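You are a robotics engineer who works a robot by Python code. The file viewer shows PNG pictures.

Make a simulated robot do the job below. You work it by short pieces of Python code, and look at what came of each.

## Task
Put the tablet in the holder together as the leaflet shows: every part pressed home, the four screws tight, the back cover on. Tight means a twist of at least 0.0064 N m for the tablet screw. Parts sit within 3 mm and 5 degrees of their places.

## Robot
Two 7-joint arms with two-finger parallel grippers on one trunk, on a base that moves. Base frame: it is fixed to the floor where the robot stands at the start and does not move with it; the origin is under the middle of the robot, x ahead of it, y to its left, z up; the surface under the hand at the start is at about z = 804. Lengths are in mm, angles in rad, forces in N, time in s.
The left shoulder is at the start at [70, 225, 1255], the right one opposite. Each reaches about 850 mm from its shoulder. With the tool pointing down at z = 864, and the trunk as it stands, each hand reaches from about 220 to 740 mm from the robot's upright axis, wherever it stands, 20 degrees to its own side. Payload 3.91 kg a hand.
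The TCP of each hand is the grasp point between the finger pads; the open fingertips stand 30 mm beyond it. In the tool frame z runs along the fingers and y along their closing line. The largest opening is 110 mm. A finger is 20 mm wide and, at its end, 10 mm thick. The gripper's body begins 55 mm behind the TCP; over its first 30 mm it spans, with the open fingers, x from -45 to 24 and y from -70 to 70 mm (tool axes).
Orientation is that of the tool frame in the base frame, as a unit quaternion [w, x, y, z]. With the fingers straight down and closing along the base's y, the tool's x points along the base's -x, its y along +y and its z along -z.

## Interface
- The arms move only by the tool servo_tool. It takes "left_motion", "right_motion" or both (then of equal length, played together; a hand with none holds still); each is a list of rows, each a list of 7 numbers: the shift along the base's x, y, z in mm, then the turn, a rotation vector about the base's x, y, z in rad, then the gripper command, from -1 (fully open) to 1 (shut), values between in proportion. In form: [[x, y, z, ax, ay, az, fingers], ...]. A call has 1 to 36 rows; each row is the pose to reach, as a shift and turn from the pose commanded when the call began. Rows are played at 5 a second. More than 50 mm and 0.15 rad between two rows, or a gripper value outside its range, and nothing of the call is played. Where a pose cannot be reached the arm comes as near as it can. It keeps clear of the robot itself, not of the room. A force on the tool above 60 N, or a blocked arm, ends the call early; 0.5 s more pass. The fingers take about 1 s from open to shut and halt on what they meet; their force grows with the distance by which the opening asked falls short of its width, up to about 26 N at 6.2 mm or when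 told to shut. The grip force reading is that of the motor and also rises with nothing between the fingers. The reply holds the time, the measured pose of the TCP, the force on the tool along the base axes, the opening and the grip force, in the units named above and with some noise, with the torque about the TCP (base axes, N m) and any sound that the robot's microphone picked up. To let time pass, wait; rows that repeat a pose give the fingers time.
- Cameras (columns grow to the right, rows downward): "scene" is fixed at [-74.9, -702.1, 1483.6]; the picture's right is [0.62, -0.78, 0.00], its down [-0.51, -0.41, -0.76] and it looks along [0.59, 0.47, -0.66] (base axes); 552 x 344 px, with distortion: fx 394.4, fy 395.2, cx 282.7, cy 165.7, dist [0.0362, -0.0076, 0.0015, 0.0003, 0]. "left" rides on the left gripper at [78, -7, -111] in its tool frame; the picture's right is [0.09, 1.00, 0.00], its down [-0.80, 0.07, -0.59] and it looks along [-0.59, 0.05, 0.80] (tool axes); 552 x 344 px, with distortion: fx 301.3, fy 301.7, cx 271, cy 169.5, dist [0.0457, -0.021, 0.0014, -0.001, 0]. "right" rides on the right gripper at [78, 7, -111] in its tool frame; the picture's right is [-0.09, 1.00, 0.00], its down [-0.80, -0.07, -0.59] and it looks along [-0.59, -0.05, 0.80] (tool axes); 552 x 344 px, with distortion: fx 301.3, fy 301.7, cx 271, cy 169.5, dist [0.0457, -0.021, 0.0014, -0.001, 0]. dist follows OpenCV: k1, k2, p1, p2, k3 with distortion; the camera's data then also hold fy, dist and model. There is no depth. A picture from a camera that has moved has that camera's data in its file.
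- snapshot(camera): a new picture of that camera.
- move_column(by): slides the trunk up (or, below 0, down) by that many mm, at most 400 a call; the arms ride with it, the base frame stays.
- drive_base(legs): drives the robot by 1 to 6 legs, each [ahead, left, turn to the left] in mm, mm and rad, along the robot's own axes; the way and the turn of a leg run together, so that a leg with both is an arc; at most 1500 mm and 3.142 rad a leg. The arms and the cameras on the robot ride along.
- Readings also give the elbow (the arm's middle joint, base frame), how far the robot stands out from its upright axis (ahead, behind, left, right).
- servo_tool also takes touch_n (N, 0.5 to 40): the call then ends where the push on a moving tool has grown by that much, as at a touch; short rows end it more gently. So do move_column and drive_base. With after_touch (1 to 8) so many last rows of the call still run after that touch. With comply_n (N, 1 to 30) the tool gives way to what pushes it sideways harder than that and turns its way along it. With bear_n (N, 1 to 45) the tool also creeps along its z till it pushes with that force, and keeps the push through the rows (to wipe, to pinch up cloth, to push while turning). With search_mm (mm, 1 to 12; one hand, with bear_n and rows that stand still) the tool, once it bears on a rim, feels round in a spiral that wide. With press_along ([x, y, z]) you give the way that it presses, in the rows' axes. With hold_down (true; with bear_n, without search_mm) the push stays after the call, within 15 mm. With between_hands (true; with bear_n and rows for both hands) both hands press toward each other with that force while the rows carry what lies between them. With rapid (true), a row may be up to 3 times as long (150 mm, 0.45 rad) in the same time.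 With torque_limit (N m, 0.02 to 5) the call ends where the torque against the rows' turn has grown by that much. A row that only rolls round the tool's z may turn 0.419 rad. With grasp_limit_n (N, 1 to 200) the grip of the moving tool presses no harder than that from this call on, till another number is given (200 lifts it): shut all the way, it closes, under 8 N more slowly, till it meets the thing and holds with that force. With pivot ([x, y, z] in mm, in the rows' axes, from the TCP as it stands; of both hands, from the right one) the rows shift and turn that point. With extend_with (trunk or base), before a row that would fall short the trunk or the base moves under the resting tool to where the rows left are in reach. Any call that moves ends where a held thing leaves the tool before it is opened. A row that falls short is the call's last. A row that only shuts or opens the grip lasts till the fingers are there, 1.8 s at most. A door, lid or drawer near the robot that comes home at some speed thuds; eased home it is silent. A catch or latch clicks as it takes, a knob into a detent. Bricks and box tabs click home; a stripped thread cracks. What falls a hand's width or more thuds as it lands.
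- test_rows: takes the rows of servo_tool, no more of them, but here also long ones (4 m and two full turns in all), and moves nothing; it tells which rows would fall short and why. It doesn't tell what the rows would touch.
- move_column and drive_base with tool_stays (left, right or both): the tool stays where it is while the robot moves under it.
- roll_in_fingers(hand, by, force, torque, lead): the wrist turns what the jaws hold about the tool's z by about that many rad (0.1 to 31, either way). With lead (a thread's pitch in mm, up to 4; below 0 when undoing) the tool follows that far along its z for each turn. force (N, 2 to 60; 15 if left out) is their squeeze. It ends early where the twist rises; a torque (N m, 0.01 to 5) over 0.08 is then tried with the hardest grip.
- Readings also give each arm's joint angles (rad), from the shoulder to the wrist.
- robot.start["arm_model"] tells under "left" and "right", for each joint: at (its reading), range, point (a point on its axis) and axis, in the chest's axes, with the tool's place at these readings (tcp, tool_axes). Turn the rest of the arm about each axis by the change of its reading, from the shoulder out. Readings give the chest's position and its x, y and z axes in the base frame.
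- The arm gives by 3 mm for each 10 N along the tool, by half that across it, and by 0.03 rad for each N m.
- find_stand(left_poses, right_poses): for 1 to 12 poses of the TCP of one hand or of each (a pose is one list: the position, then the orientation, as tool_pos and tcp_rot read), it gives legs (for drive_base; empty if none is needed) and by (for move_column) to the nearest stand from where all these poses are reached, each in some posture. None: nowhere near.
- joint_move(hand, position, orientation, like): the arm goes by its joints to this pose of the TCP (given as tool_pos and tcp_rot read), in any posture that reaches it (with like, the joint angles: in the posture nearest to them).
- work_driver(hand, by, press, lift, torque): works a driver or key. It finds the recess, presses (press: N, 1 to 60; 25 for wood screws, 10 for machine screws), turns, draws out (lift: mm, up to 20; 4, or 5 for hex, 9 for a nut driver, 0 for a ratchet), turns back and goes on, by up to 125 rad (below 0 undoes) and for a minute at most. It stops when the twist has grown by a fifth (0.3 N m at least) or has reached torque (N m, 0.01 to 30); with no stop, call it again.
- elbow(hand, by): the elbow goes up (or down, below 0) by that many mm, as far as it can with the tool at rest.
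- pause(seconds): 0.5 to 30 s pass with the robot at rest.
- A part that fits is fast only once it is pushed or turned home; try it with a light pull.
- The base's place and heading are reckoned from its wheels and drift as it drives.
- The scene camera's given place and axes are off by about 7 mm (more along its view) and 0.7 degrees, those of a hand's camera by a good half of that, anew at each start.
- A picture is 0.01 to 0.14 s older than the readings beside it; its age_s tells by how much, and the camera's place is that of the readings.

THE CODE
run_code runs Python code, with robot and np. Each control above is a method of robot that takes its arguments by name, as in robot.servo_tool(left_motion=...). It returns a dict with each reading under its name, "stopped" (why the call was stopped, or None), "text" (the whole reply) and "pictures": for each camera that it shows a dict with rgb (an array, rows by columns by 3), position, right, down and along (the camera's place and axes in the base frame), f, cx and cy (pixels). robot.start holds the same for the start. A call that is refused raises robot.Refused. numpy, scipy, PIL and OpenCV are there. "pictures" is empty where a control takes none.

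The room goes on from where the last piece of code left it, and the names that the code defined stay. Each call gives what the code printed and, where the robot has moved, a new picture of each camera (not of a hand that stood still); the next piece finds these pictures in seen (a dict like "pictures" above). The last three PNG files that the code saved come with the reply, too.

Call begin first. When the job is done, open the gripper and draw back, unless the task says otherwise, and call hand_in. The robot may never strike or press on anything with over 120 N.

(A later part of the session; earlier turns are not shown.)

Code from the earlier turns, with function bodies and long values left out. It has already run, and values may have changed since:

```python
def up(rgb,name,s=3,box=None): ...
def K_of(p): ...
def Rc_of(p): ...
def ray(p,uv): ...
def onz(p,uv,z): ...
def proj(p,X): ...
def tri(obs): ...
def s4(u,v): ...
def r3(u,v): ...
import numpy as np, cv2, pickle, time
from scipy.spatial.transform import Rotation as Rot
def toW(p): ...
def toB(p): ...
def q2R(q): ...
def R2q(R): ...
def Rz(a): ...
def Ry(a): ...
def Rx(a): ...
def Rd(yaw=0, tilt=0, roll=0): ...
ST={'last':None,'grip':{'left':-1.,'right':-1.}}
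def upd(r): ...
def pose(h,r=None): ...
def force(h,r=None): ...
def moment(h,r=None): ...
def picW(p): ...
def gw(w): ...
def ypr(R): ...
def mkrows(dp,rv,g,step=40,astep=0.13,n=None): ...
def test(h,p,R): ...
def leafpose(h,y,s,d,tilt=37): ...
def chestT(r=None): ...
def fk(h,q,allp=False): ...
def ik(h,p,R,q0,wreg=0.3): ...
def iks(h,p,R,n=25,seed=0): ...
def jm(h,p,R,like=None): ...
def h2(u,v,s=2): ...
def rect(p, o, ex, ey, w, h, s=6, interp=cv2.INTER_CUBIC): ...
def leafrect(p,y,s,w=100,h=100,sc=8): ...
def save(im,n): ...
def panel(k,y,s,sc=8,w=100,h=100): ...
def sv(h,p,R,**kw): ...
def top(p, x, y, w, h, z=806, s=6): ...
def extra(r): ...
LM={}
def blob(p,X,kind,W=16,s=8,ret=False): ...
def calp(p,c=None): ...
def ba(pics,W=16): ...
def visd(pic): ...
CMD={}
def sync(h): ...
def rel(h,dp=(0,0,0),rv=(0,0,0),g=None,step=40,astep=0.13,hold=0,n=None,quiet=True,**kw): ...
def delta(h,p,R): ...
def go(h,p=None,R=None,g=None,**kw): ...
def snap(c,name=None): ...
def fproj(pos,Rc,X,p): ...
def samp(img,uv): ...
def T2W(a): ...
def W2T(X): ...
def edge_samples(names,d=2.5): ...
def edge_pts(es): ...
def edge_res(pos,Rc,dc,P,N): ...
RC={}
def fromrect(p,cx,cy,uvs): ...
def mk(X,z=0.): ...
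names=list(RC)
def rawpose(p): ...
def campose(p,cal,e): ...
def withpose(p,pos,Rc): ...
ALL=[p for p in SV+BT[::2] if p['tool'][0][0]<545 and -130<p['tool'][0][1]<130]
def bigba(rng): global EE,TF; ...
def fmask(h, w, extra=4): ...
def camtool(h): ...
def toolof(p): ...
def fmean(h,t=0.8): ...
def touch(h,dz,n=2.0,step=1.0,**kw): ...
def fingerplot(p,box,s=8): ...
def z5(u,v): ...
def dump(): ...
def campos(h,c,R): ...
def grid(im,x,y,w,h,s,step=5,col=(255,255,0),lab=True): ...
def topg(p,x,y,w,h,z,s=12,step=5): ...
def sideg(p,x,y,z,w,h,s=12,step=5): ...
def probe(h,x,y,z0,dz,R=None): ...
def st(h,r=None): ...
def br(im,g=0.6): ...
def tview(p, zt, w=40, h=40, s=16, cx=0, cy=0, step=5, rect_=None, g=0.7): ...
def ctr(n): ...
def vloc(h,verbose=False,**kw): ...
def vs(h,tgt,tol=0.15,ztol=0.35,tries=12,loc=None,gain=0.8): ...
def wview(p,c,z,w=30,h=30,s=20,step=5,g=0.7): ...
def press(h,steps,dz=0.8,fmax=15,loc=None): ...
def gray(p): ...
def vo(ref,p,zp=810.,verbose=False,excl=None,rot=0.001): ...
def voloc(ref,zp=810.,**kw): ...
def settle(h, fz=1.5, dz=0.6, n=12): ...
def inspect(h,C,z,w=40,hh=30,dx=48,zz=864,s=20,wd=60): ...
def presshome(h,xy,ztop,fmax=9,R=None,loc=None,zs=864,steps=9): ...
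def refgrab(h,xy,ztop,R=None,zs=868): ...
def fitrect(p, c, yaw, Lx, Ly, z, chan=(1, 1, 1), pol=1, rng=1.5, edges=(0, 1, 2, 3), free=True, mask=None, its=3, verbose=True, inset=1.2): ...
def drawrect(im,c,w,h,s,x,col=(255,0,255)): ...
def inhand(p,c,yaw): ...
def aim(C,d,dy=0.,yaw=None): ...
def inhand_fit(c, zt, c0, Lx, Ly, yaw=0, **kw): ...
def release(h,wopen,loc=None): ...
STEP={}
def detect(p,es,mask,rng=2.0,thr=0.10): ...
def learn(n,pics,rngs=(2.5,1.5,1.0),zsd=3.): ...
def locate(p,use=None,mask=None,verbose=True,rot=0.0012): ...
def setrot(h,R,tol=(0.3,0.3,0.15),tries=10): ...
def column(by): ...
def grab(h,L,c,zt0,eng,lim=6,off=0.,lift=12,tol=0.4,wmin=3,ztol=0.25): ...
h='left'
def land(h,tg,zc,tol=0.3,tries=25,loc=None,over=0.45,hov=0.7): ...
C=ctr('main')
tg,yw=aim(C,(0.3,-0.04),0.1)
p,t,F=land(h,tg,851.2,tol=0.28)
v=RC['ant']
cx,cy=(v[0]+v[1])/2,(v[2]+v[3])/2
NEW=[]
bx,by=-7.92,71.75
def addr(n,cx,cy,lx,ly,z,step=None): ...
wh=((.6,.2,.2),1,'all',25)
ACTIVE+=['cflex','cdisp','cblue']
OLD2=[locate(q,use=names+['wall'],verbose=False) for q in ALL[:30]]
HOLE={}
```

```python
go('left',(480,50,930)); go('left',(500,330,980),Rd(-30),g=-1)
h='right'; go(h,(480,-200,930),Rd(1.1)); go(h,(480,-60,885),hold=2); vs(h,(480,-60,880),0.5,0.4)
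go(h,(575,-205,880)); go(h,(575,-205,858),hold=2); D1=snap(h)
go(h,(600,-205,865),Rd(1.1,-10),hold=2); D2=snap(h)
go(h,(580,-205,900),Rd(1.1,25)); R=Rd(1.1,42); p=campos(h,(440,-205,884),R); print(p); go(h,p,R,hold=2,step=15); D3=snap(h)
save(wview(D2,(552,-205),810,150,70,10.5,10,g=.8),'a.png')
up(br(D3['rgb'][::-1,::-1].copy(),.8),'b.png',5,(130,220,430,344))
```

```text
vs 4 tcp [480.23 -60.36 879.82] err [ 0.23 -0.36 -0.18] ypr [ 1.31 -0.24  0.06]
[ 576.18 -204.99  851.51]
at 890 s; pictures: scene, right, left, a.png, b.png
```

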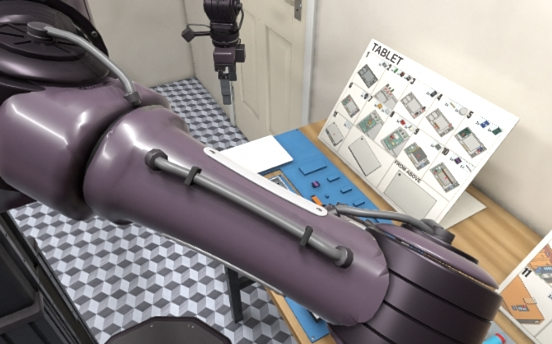

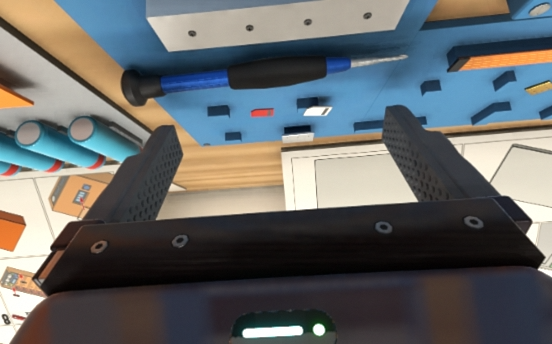

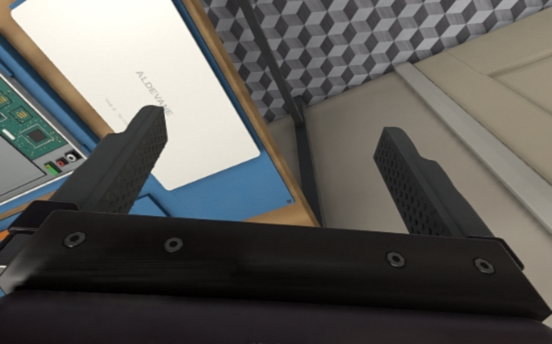

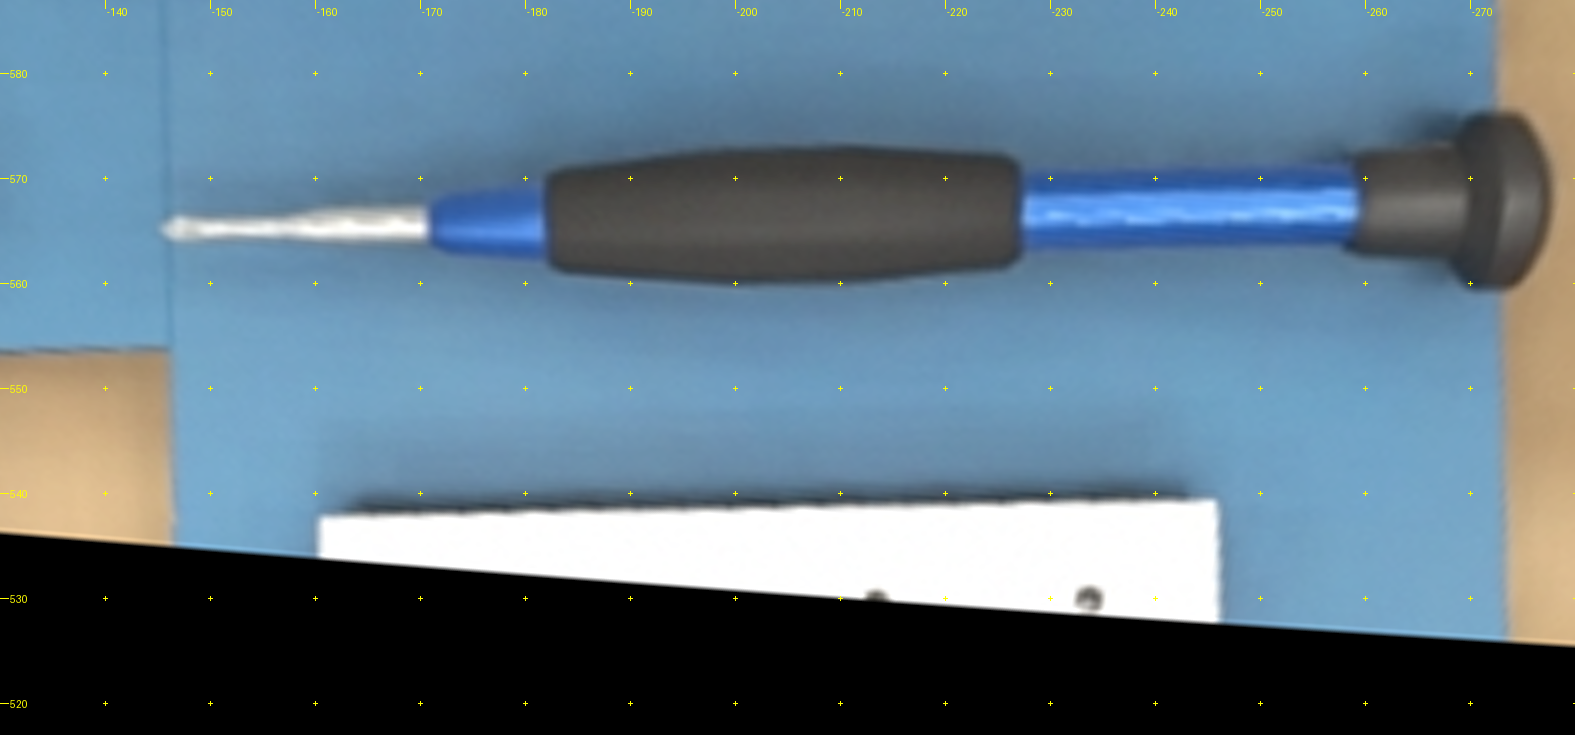

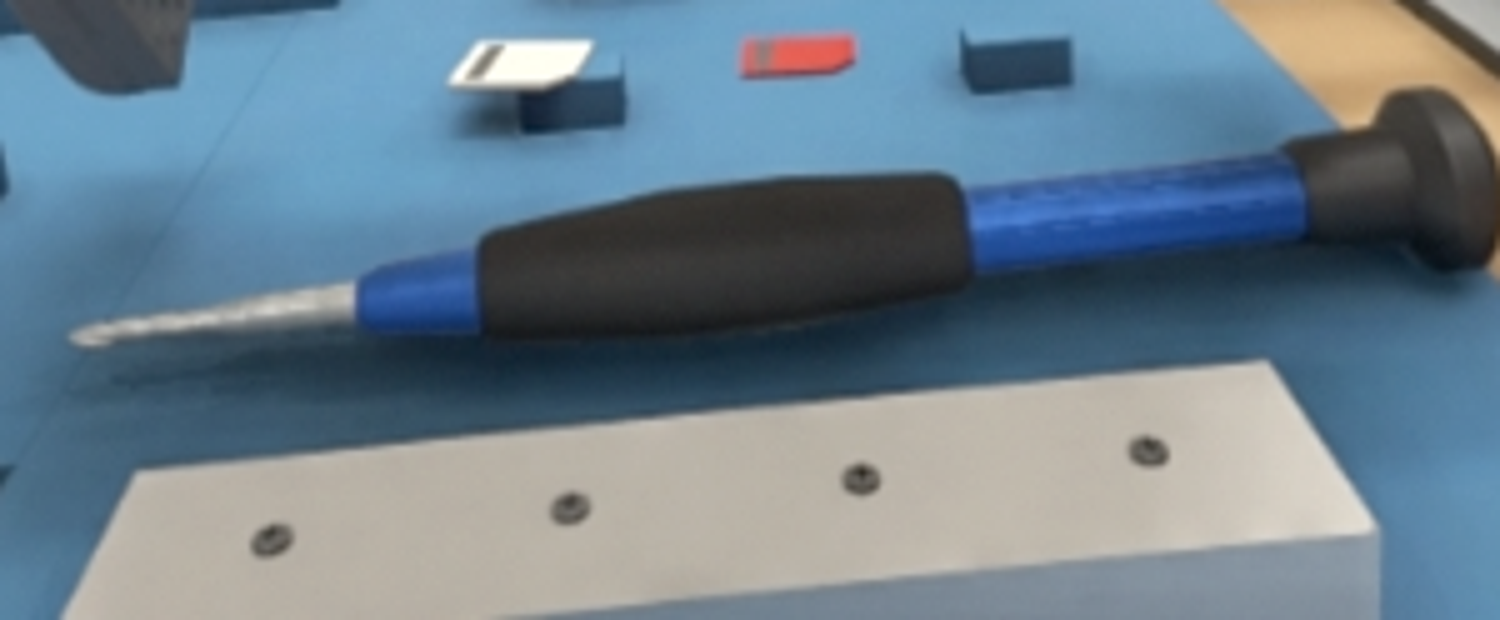

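```python
go(h,(560,-205,920),Rd(1.1,10)); go(h,(480,-390,1000),Rd(45))
for t in (20,30,40):
    R=Rd(-89,t); tip=np.array([565.8,-188,807.]); p=tip-R[:,2]*30
    print(t,p,'cam',p+R@camtool('left')[0]); test('left',p,R)
for nm,p,R in [('right',(500,-90,1000),Rd(90,90)),('right',(500,-90,1000),Rd(90,60)),('right',(520,-60,1020),Rd(90,45))]:
    test(nm,p,R)
```

```text
20 [ 565.62 -177.74  835.19] cam [554.8  -67.81 909.94]
every row is in reach
30 [ 565.54 -173.    832.98] cam [554.52 -51.76 887.47]
every row is in reach
40 [ 565.46 -168.72  829.98] cam [554.31 -39.86 862.56]
every row is in reach
every row is in reach
every row is in reach
every row is in reach
at 893 s; pictures: scene, right
```

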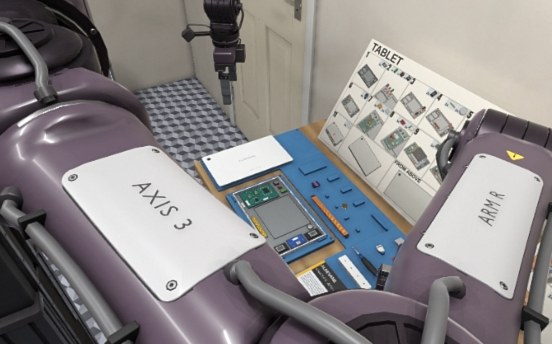

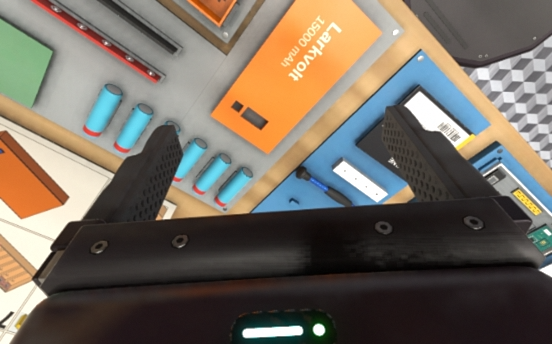

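```python
h='left'; R=Rd(-88.9,18); tip=np.array([565.9,-193,809.]); pD=tip-R[:,2]*30; print(pD)
go(h,(520,60,930),Rd(-60,10)); go(h,(520,-40,890),R); vs(h,(520,-40,885),0.6,0.5); test(h,pD,R)
go(h,pD+[0,0,35],R,g=gw(26),hold=2); go(h,pD+[0,0,16],hold=2); p=snap(h); st(h); print(toolof(p)[0])
im=wview(p,(566,-200),811.3,120,50,12,5); save(im,'a.png')
```

```text
[ 565.72 -183.73  837.53]
  vs 4 tcp [520.15 -39.62 884.83] err [ 0.15  0.38 -0.17] ypr [-88.99  18.23  -0.13]
left hand would fall short: row 4 (row 4: the arm would meet the robot's body; short by 6.0 mm and 0.0 rad; the last pose is in reach with the trunk moved by -50.0 mm; with extend_with the robot looks for a place from which the rows are in reach)
left t 901.9 p [ 566.6 -185.5  853.8] ypr [-88.8  18.1  -0.4] F [0.3 0.  0.5] M [ 0.   -0.01 -0.05] w 48.3 gf 0.0 q5,7 -0.88 1.079
[ 565.65 -185.94  852.94]
at 902 s; pictures: scene, left, a.png
```

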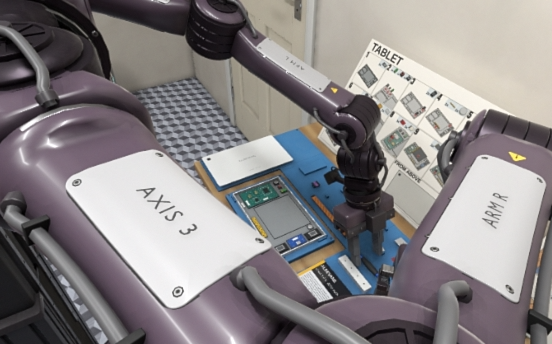

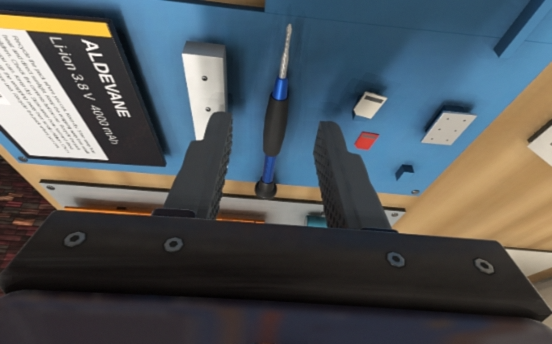

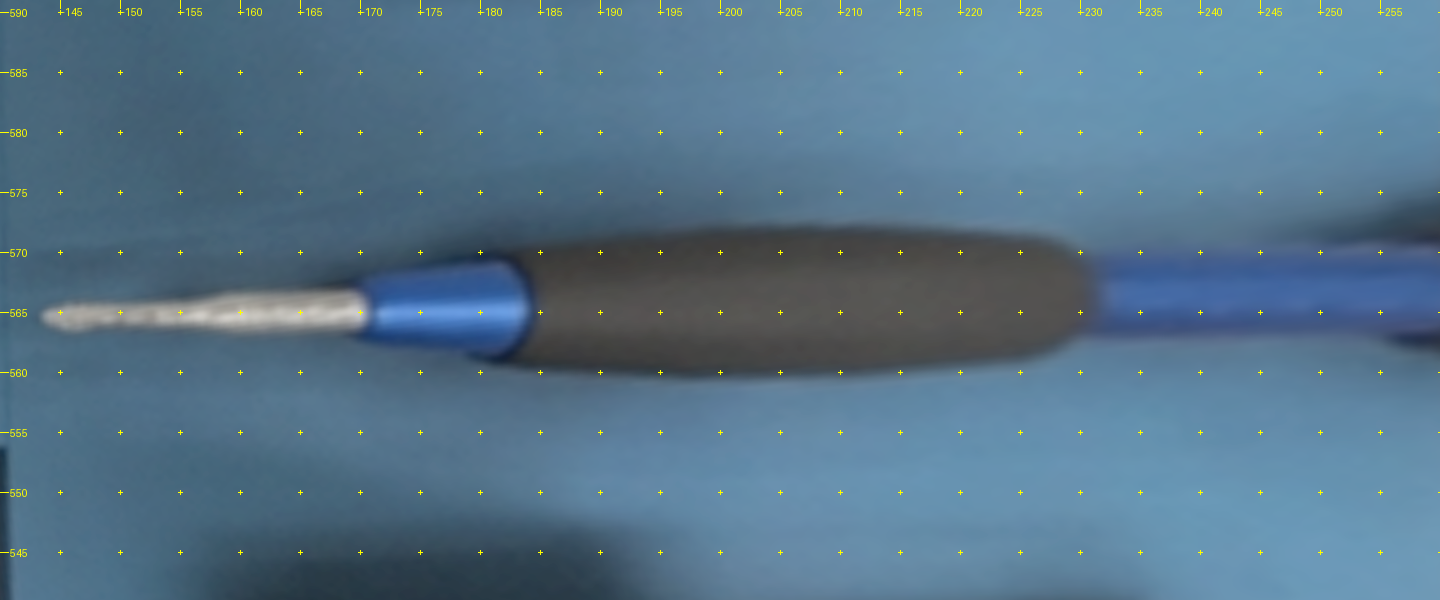

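```python
rel(h,(0,0,55)); column(-50); rel(h,g=gw(25),hold=6); st(h); test(h,pD,R)
go(h,pD+[0,0,3],step=5,hold=1); st(h)
if abs(ST['last']['left_grip_width']-25)<2:
    settle(h,1.5,0.6,9); rel(h,(0,0,1.3),hold=1); p=snap(h); st(h)
    save(wview(p,(566,-200),811.3,120,50,12,5),'a.png')
```

```text
left t 906.3 p [ 565.4 -185.   858.9] ypr [-89.   18.   -0.1] F [-0.1 -0.3  1.2] M [0.01 0.   0.03] w 25.7 gf 0.0 q5,7 -0.942 1.183
every row is in reach
left t 907.6 p [ 564.1 -183.8  840. ] ypr [-89.   18.   -0.1] F [ 0.5  0.9 -0.4] M [-0.01 -0.    0.  ] w 25.7 gf 0.0 q5,7 -0.916 1.157
  settle 8 F [-1.9  0.3  3. ] read [ 565.73 -183.97  835.8 ]
left t 916.5 p [ 565.  -184.1  837.3] ypr [-89.   18.   -0.1] F [-0.7  0.5 -0.3] M [-0.01 -0.02  0.  ] w 25.8 gf 0.1 q5,7 -0.913 1.152
at 916 s; pictures: scene, right, left, a.png
```

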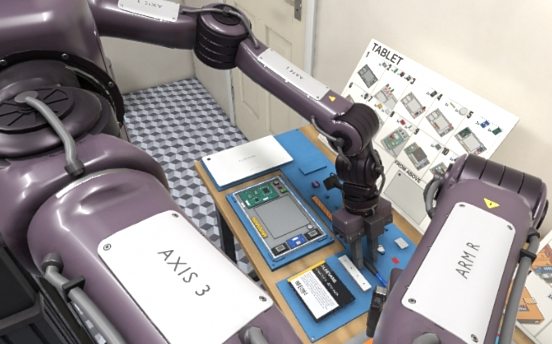

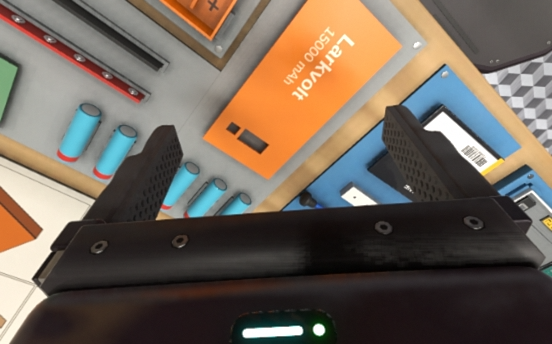

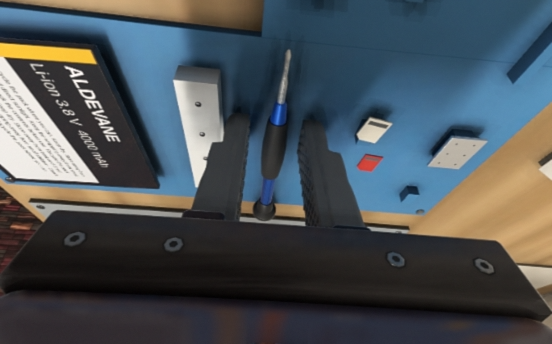

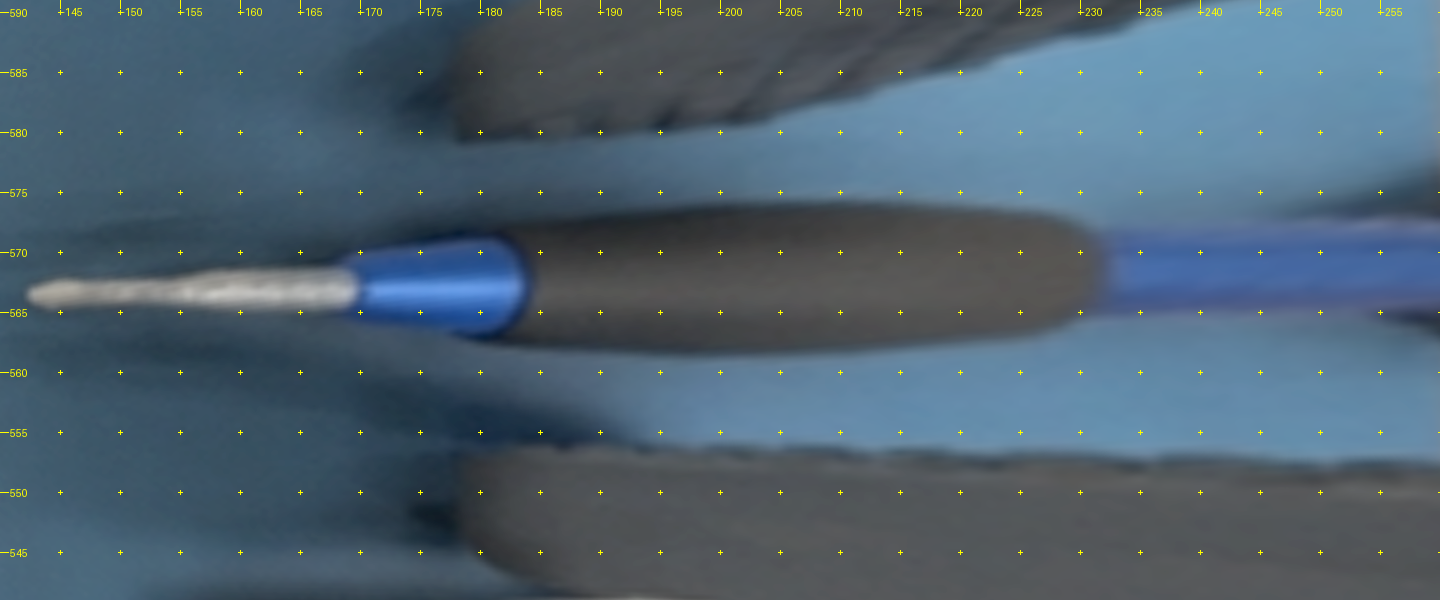

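```python
rel(h,(1.0,0,0),hold=1); DRV_PICK=[CMD[h][0].copy(),CMD[h][1].copy()]
rel(h,g=1,hold=4,grasp_limit_n=22); st(h); a=snap(h)
rel(h,(0,0,15),step=3,hold=1); st(h); rel(h,(0,0,50),step=10,hold=2); st(h); b=snap(h)
save(np.hstack([cv2.resize(q['rgb'][30:240,220:330],None,fx=4,fy=4,interpolation=cv2.INTER_CUBIC) for q in (a,b)]),'a.png')
```

```text
left t 919.6 p [ 566.  -183.1  836.6] ypr [-88.8  17.9  -0.3] F [ 0.1 -1.1 -0.3] M [-0.02  0.    0.  ] w 11.5 gf 19.9 q5,7 -0.916 1.148
left t 921.1 p [ 566.3 -184.9  852. ] ypr [-88.8  17.8  -0.4] F [ 1.  -0.   0.4] M [ 0.01  0.   -0.02] w 11.5 gf 19.8 q5,7 -0.942 1.162
left t 922.9 p [ 565.4 -183.8  902.2] ypr [-88.8  17.8  -0.4] F [ 0.1  0.7 -0.8] M [0.04 0.02 0.01] w 11.5 gf 20.0 q5,7 -1.026 1.213
at 923 s; pictures: scene, left, a.png
```

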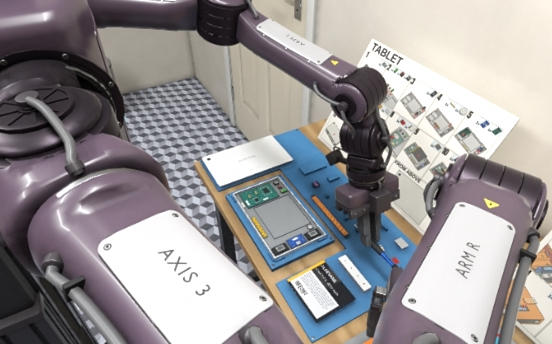

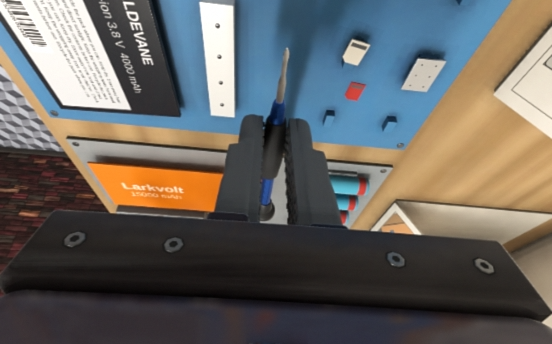

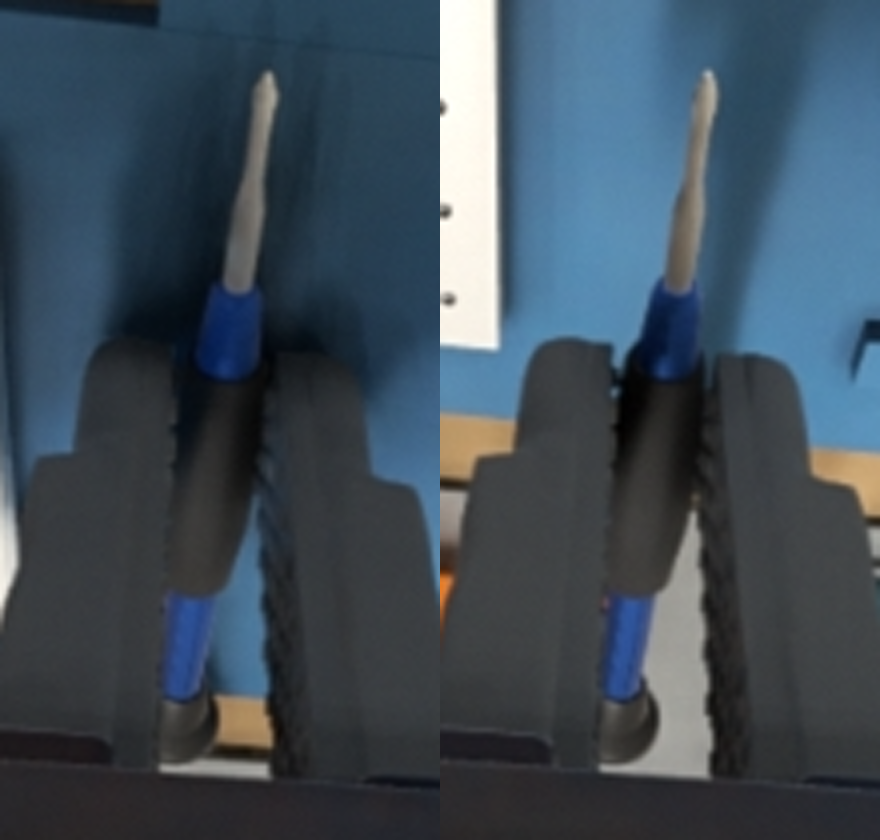

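```python
go('left',(540,-100,960),step=20); go('left',(520,20,1010),step=20,hold=1); st('left')
RH=Rd(91.1,88.5)
test('right',(500,-200,1000),RH)
go('right',(480,-330,1000),Rd(91.1,30),g=gw(44)); go('right',(522,-135,987.5),RH,hold=2,step=25); st('right')
a=snap('left'); b=snap('right')
up(br(b['rgb'],.8),'a.png',3,(130,0,430,220)); up(br(a['rgb'],.8),'b.png',3,(130,20,430,240))
```

```text
left t 926.8 p [ 518.2   19.6 1010.2] ypr [-88.8  17.8  -0.4] F [0.2 0.3 0. ] M [ 0.04  0.02 -0.02] w 11.5 gf 20.1 q5,7 -1.187 1.33
every row is in reach
right t 932.4 p [ 520.  -134.1  987.5] ypr [85.  88.4  6.5] F [ 0.6 -0.3  0.5] M [0.01 0.02 0.02] w 43.9 gf 0.0 q5,7 -0.045 0.913
at 932 s; pictures: scene, right, left, a.png, b.png
```

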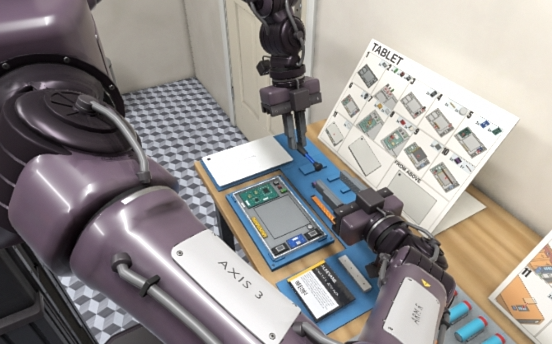

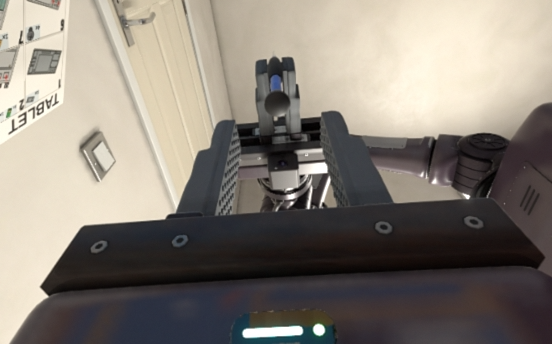

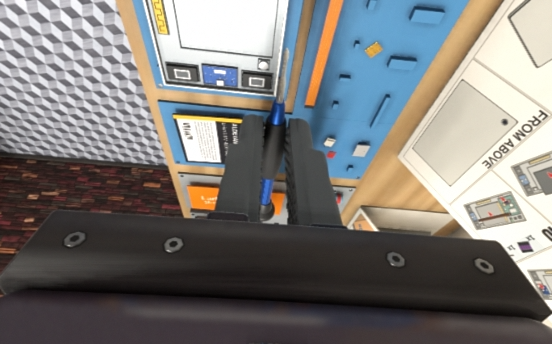

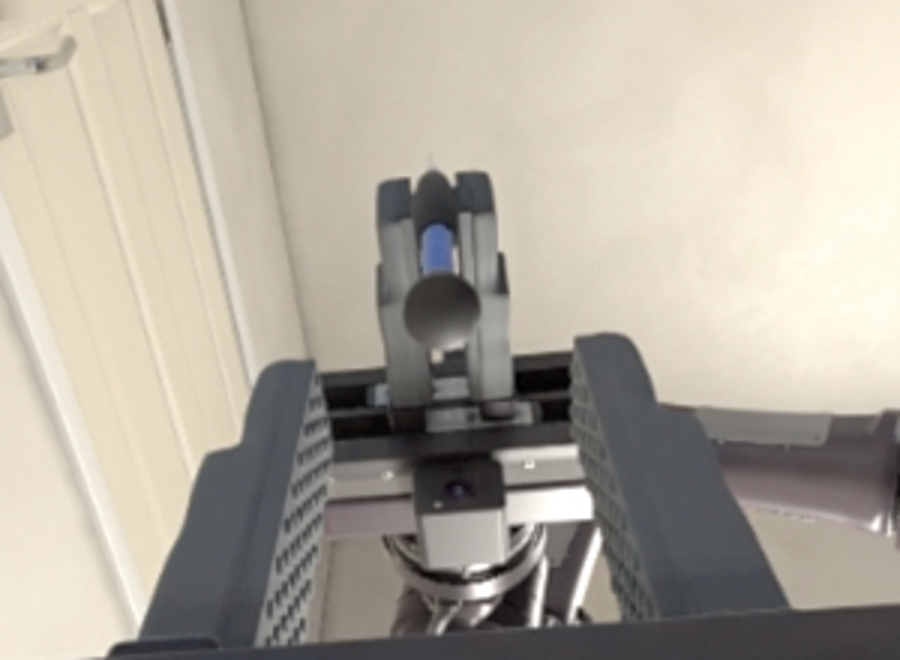

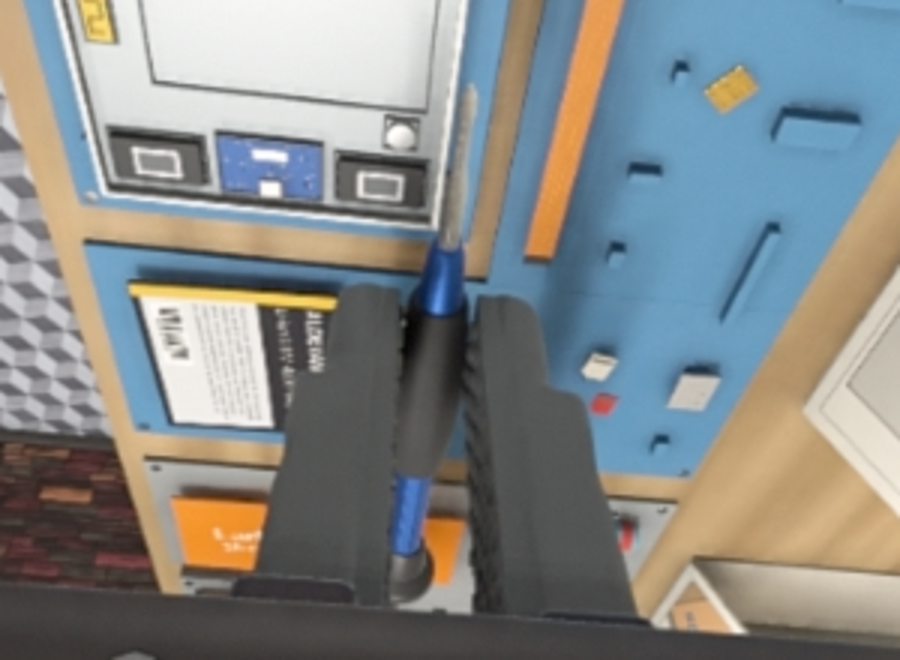

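```python
def z3(u,v,x0,y0,s=3): return np.array([x0+u/s-.5,y0+v/s-.5])
tipW,e1=tri([(b,z3(433,155,130,0)),(a,z3(471,85,130,20))]); capW,e2=tri([(b,z3(441,310,130,0)),(a,z3(403,572,130,20))])
print(tipW,e1,capW,e2,np.linalg.norm(tipW-capW))
t,R=toolof(b); print('in right tool',R.T@(tipW-t),R.T@(capW-t),t,CMD['right'][0])
ax=(tipW-capW)/np.linalg.norm(tipW-capW); print(ax,R[:,2])
```

```text
[516.72  61.73 984.39] [array([ 0.2, -0.1]), array([0.6, 0.1])] [519.56 -64.04 987.33] [array([-0.,  0.]), array([-0., -0.])] 125.83103282661129
in right tool [ -1.29  -1.07 195.47] [-0.79 -0.72 69.64] [ 520.61 -133.67  988.44] [ 522.  -135.   987.5]
[-0.02  1.   -0.02] [-0.03  1.   -0.03]
at 932 s; pictures: none, as the robot has not moved
```

```python
rel('right',R@np.array([-1.0,-0.85,0]),g=gw(30),hold=3)
rel('right',R@np.array([0,0,80]),step=8,hold=1,touch_n=6); st('right')
rel('right',R@np.array([0,0,20.5]),step=3,hold=1,touch_n=4); st('right'); st('left')
a=snap('left'); b=snap('right')
up(br(b['rgb'],.8),'a.png',4,(190,40,370,220)); up(br(a['rgb'],.8),'b.png',4,(180,60,360,240))
```

```text
right t 937.9 p [519.3 -53.9 985.9] ypr [82.2 88.7  9.4] F [-0.2  0.3 -0.2] M [ 0.03 -0.03  0.01] w 29.8 gf 0.1 q5,7 -0.007 0.937
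right t 939.7 p [518.4 -33.3 986.6] ypr [85.  88.4  6.5] F [0.5 0.3 0.6] M [ 0.02 -0.   -0.01] w 29.8 gf 0.1 q5,7 -0.01 0.935
left t 939.7 p [ 518.7   21.3 1010.2] ypr [-88.8  17.8  -0.4] F [ 0.2 -0.6 -0.3] M [-0.02  0.04  0.02] w 11.5 gf 20.2 q5,7 -1.196 1.326
at 940 s; pictures: scene, right, a.png, b.png
```

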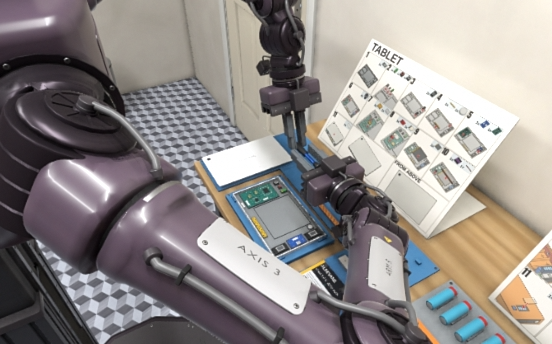

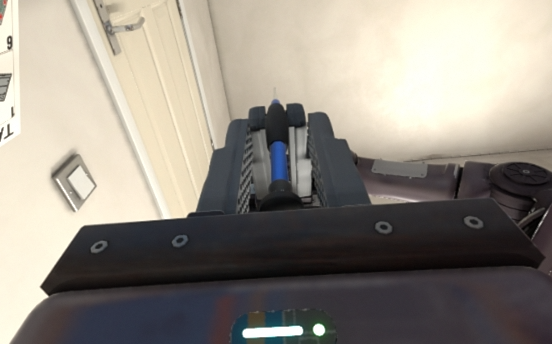

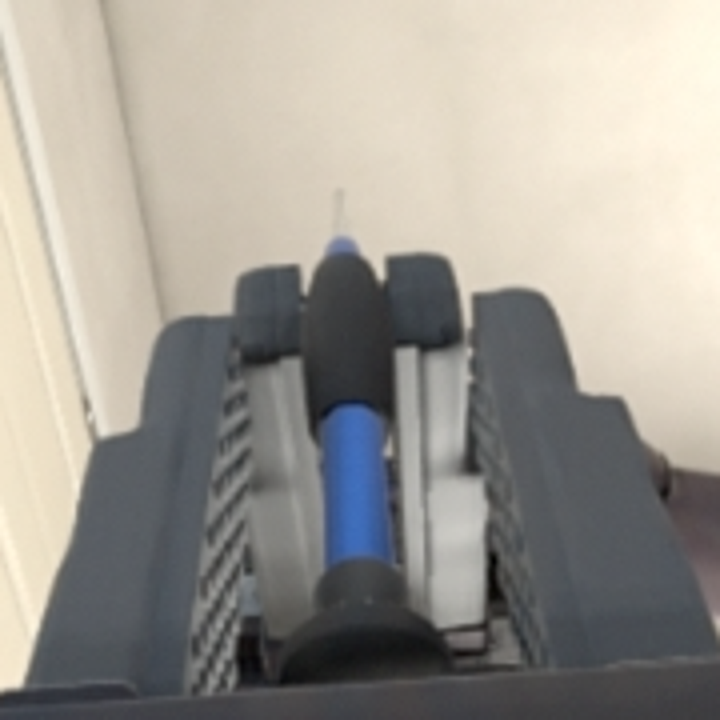

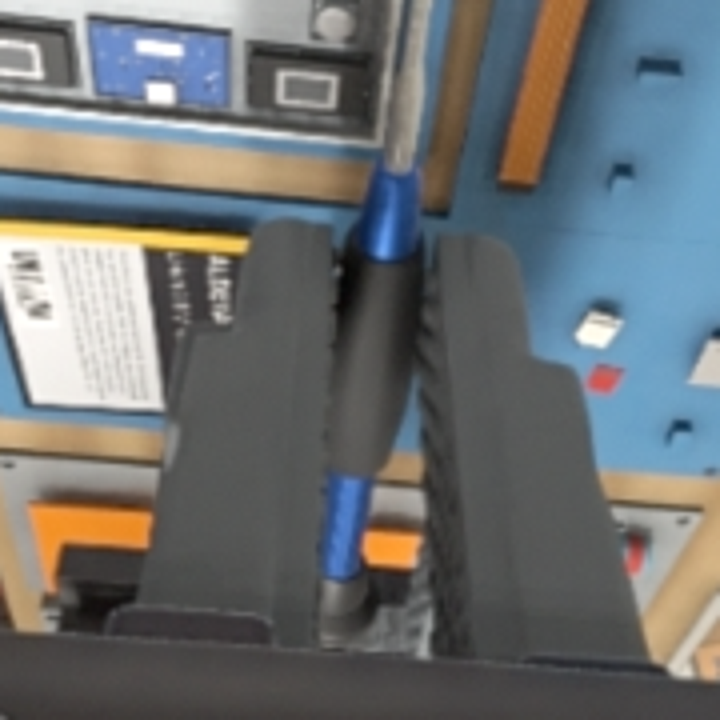

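```python
rel('right',g=1,hold=4,grasp_limit_n=6); st('right'); st('left')
rel('right',g=1,hold=4,grasp_limit_n=200); st('right'); st('left')
b=snap('right'); up(br(b['rgb'],.8),'a.png',4,(190,40,370,220))
```

```text
right t 942.1 p [518.3 -33.4 986.7] ypr [86.5 88.5  5.1] F [0.1 0.2 0.4] M [-0.01 -0.03  0.05] w 15.6 gf 6.5 q5,7 -0.01 0.934
left t 942.1 p [ 518.6   21.3 1010.2] ypr [-89.   17.9  -0.5] F [-0.1  0.1 -0.1] M [-0.    0.05 -0.07] w 11.5 gf 20.6 q5,7 -1.196 1.326
right t 943.2 p [518.4 -33.3 986.6] ypr [86.8 88.7  4.6] F [ 0.3 -0.5 -0.1] M [0.02 0.01 0.02] w 14.8 gf 26.1 q5,7 -0.01 0.935
left t 943.2 p [ 518.7   21.2 1010.2] ypr [-89.   17.9  -0.5] F [-0.2 -0.6  0.3] M [ 0.01 -0.02  0.  ] w 11.5 gf 20.3 q5,7 -1.196 1.326
at 943 s; pictures: scene, right, a.png
```

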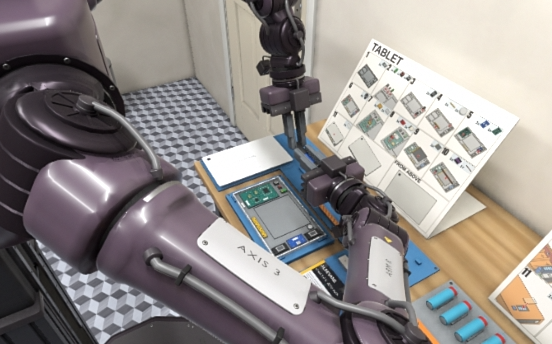

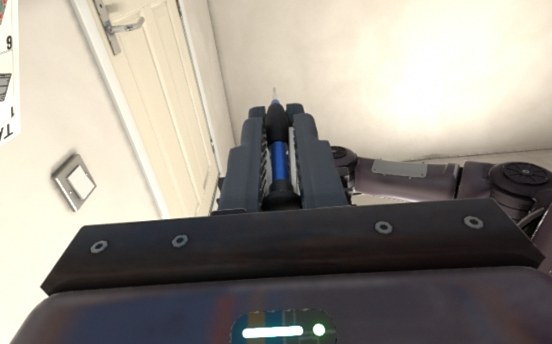

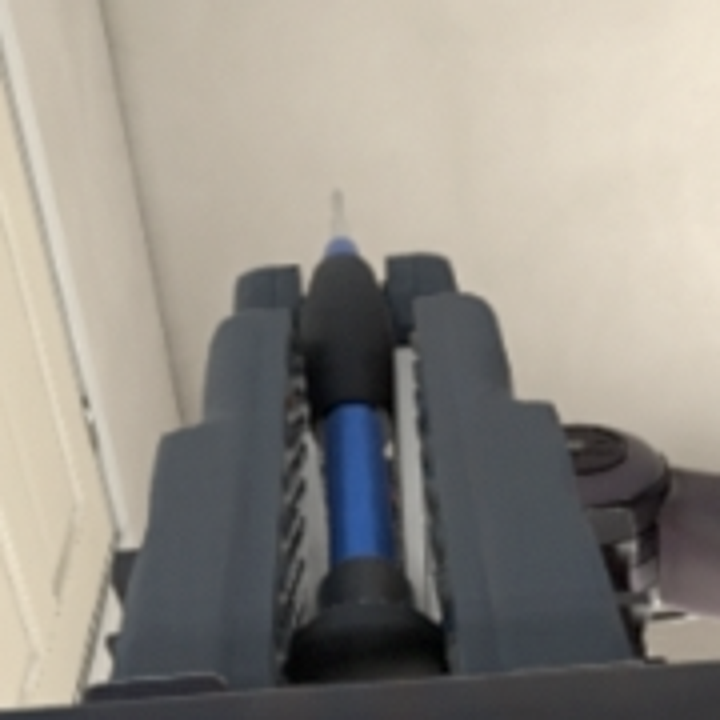

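```python
def mmean(n=6):
    M=[]
    for i in range(n):
        r=upd(robot.pause(seconds=0.5)); M.append(np.r_[moment('right'),moment('left'),force('right'),force('left')])
    return np.mean(M,0)
zax=CMD['right'][1][:,2].copy()
print(mmean().round(3))
for d in (4,-8,4):
    r=rel('right',(0,0,0),zax*np.radians(d),n=4); print(d,moment('right'),moment('left')); print(mmean(4).round(3))
```

```text
[-0.    0.    0.03  0.02 -0.   -0.02  0.09 -0.3   0.25  0.03 -0.08 -0.07]
4 [0.02 0.02 0.04] [ 0.    0.02 -0.04]
[ 0.01 -0.02  0.06 -0.02 -0.01  0.   -0.85 -0.03 -0.53  0.72 -0.68 -0.07]
-8 [-0.02  0.02  0.  ] [0. 0. 0.]
[-0.02 -0.    0.01 -0.01 -0.01  0.   -0.83  0.49  0.03  0.59 -0.24 -0.2 ]
4 [-0.03 -0.01 -0.04] [-0.04 -0.02 -0.01]
[-0.04 -0.01 -0.04 -0.01  0.01 -0.04  1.17 -0.27  0.25 -1.38  0.97  1.05]
at 956 s; pictures: scene, right
```

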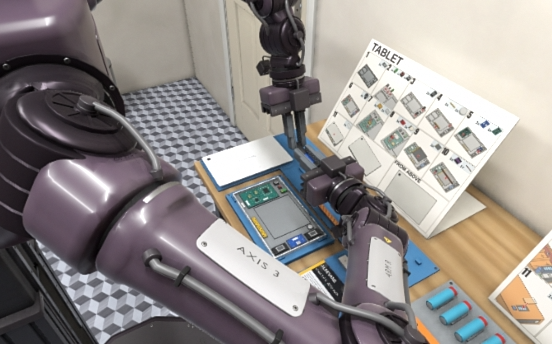

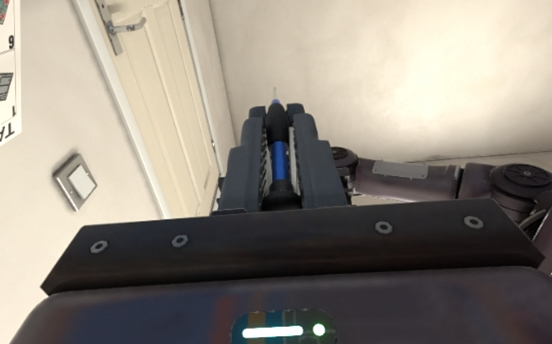

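```python
R_before=CMD['right'][1].copy(); p_before=CMD['right'][0].copy()
r=rel('right',(0,0,0),zax*np.radians(45),n=9,torque_limit=0.06); print(r['stopped'],moment('right'),moment('left')); st('left')
print(np.degrees(Rot.from_matrix(pose('right')[1]@R_before.T).as_rotvec()))
b=snap('right'); a=snap('left'); up(br(b['rgb'],.8),'a.png',4,(190,40,370,220)); up(br(a['rgb'],.8),'b.png',4,(200,30,380,210))
```

```text
None [-0.03 -0.01 -0.02] [ 0.05  0.01 -0.01]
left t 957.7 p [ 519.1   20.1 1009.7] ypr [-88.9  17.8  -0.4] F [-1.4 -0.1 -1.7] M [ 0.05  0.01 -0.01] w 11.5 gf 20.0 q5,7 -1.194 1.325
[-0.69 44.75 -0.75]
at 958 s; pictures: scene, right, a.png, b.png
```

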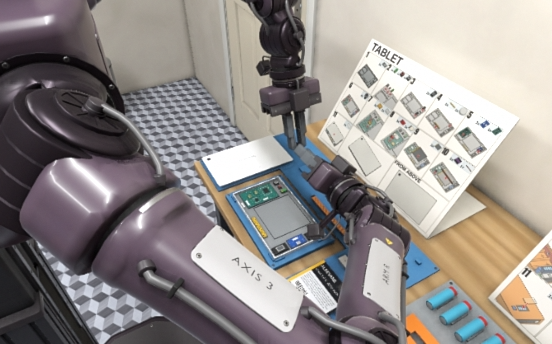

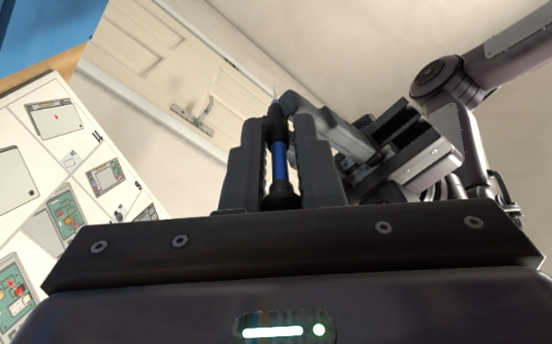

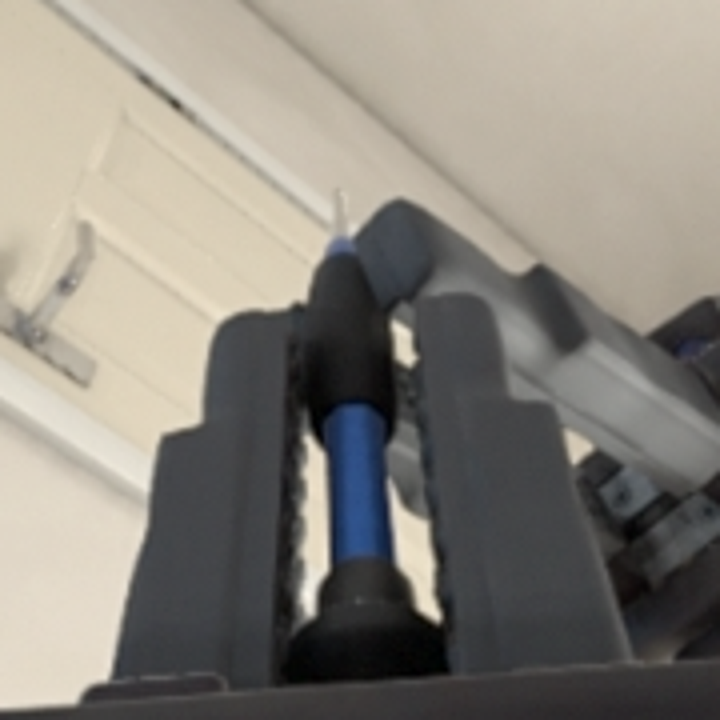

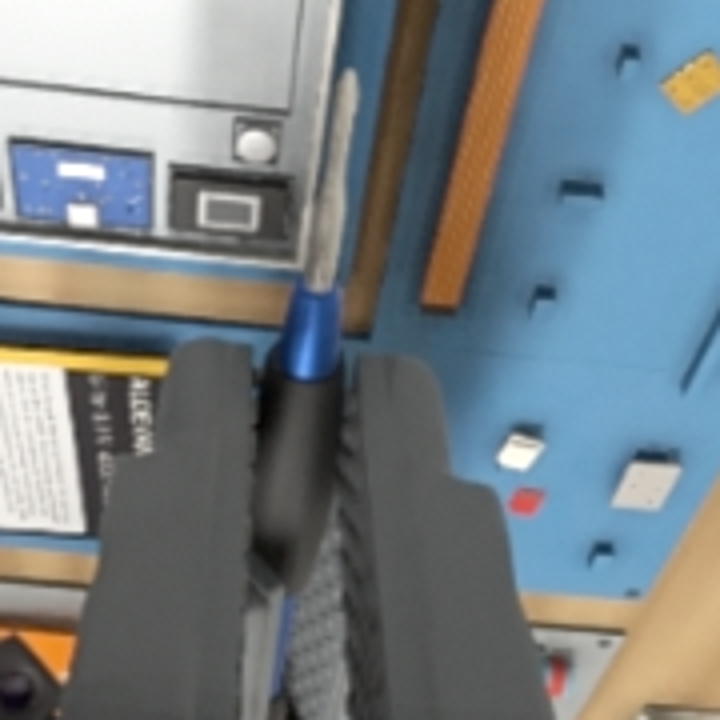

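```python
HO=dict(left=[x.copy() for x in CMD['left']],right=[p_before.copy(),R_before.copy()])
rel('right',(0,0,0),zax*np.radians(45),n=9); st('right')
rel('left',g=gw(30),hold=3); a=snap('right')
rel('left',(0,15,50),step=8); b=snap('right'); st('right')
go('left',(520,200,1050),step=25)
test('right',(520,-60,1000),Rd(1.1))
go('right',(520,-60,1000),Rd(1.1),astep=0.08,hold=2); st('right'); c=snap('right')
save(np.hstack([cv2.resize(br(q['rgb'][70:220,235:320].copy(),.8),None,fx=5,fy=5,interpolation=cv2.INTER_CUBIC) for q in (a,b,c)]),'a.png')
```

```text
right t 959.9 p [518.2 -33.4 986.7] ypr [ 1.1 -0.2 88.7] F [1.1 0.5 0. ] M [-0.04  0.   -0.05] w 14.8 gf 25.9 q5,7 -0.29 2.344
right t 963.6 p [518.4 -33.1 986.2] ypr [ 1.2 -0.3 88.7] F [0.6 0.  0.3] M [ 0.01 -0.05 -0.03] w 14.8 gf 25.9 q5,7 -0.29 2.339
every row is in reach
right t 971.3 p [ 518.6  -58.7 1000.2] ypr [ 1.  -0.3  0.4] F [ 0.2 -0.5 -0.5] M [-0.02  0.01 -0.01] w 14.8 gf 26.0 q5,7 -1.34 2.929
at 971 s; pictures: scene, right, left, a.png
```

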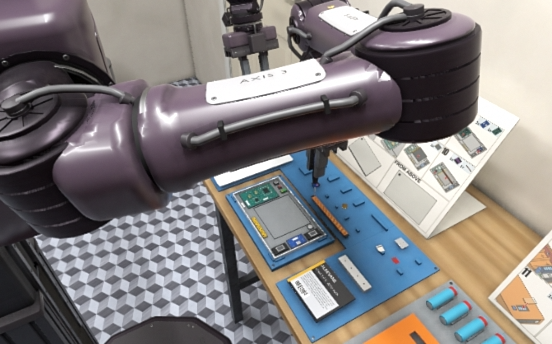

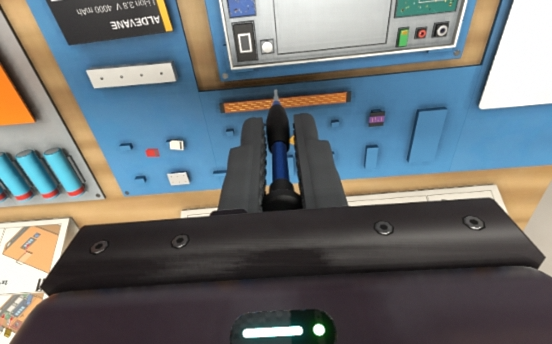

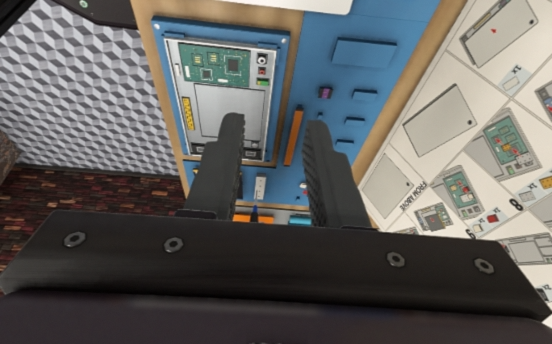

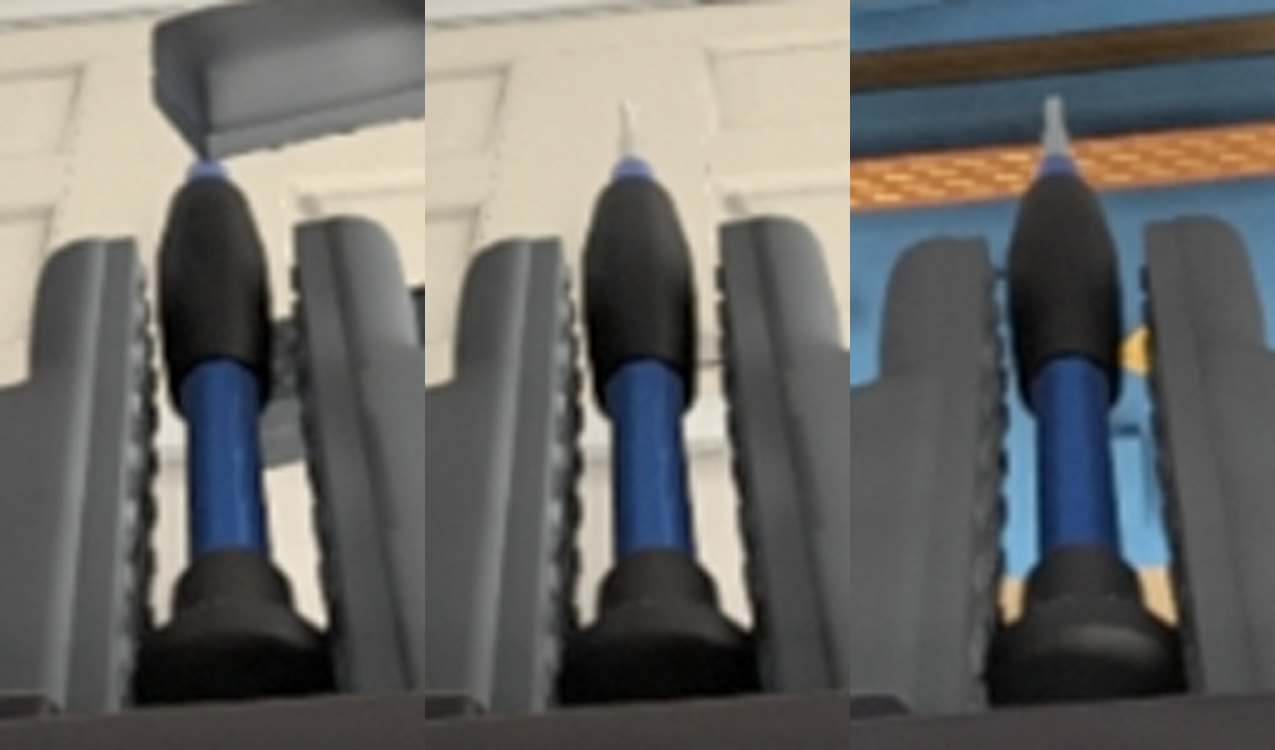

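```python
go('right',(520,-60,960),Rd(91.1),astep=0.1); st('right')
R=Rd(-88.9,62); p=campos('left',(520,165,965),R); print(p)
go('left',p+[0,70,0],R,g=-1); go('left',p,R,hold=2,step=15); st('left'); a=snap('left')
save(br(rect(a,(520+45,-60,1045),(-1,0,0),(0,0,-1),90,190,6),.7),'a.png')
```

```text
right t 974.9 p [517.7 -59.6 960.4] ypr [91.1 -0.2  0.5] F [ 0.7  0.2 -0.5] M [0.02 0.01 0.  ] w 14.8 gf 25.7 q5,7 -1.087 1.426
[531.43  33.35 983.13]
left t 979.3 p [531.6  33.2 983. ] ypr [-88.7  61.8  -0.7] F [0.4 0.6 0.1] M [ 0.   -0.01  0.02] w 109.9 gf 0.0 q5,7 -0.403 0.974
at 979 s; pictures: scene, right, left, a.png
```

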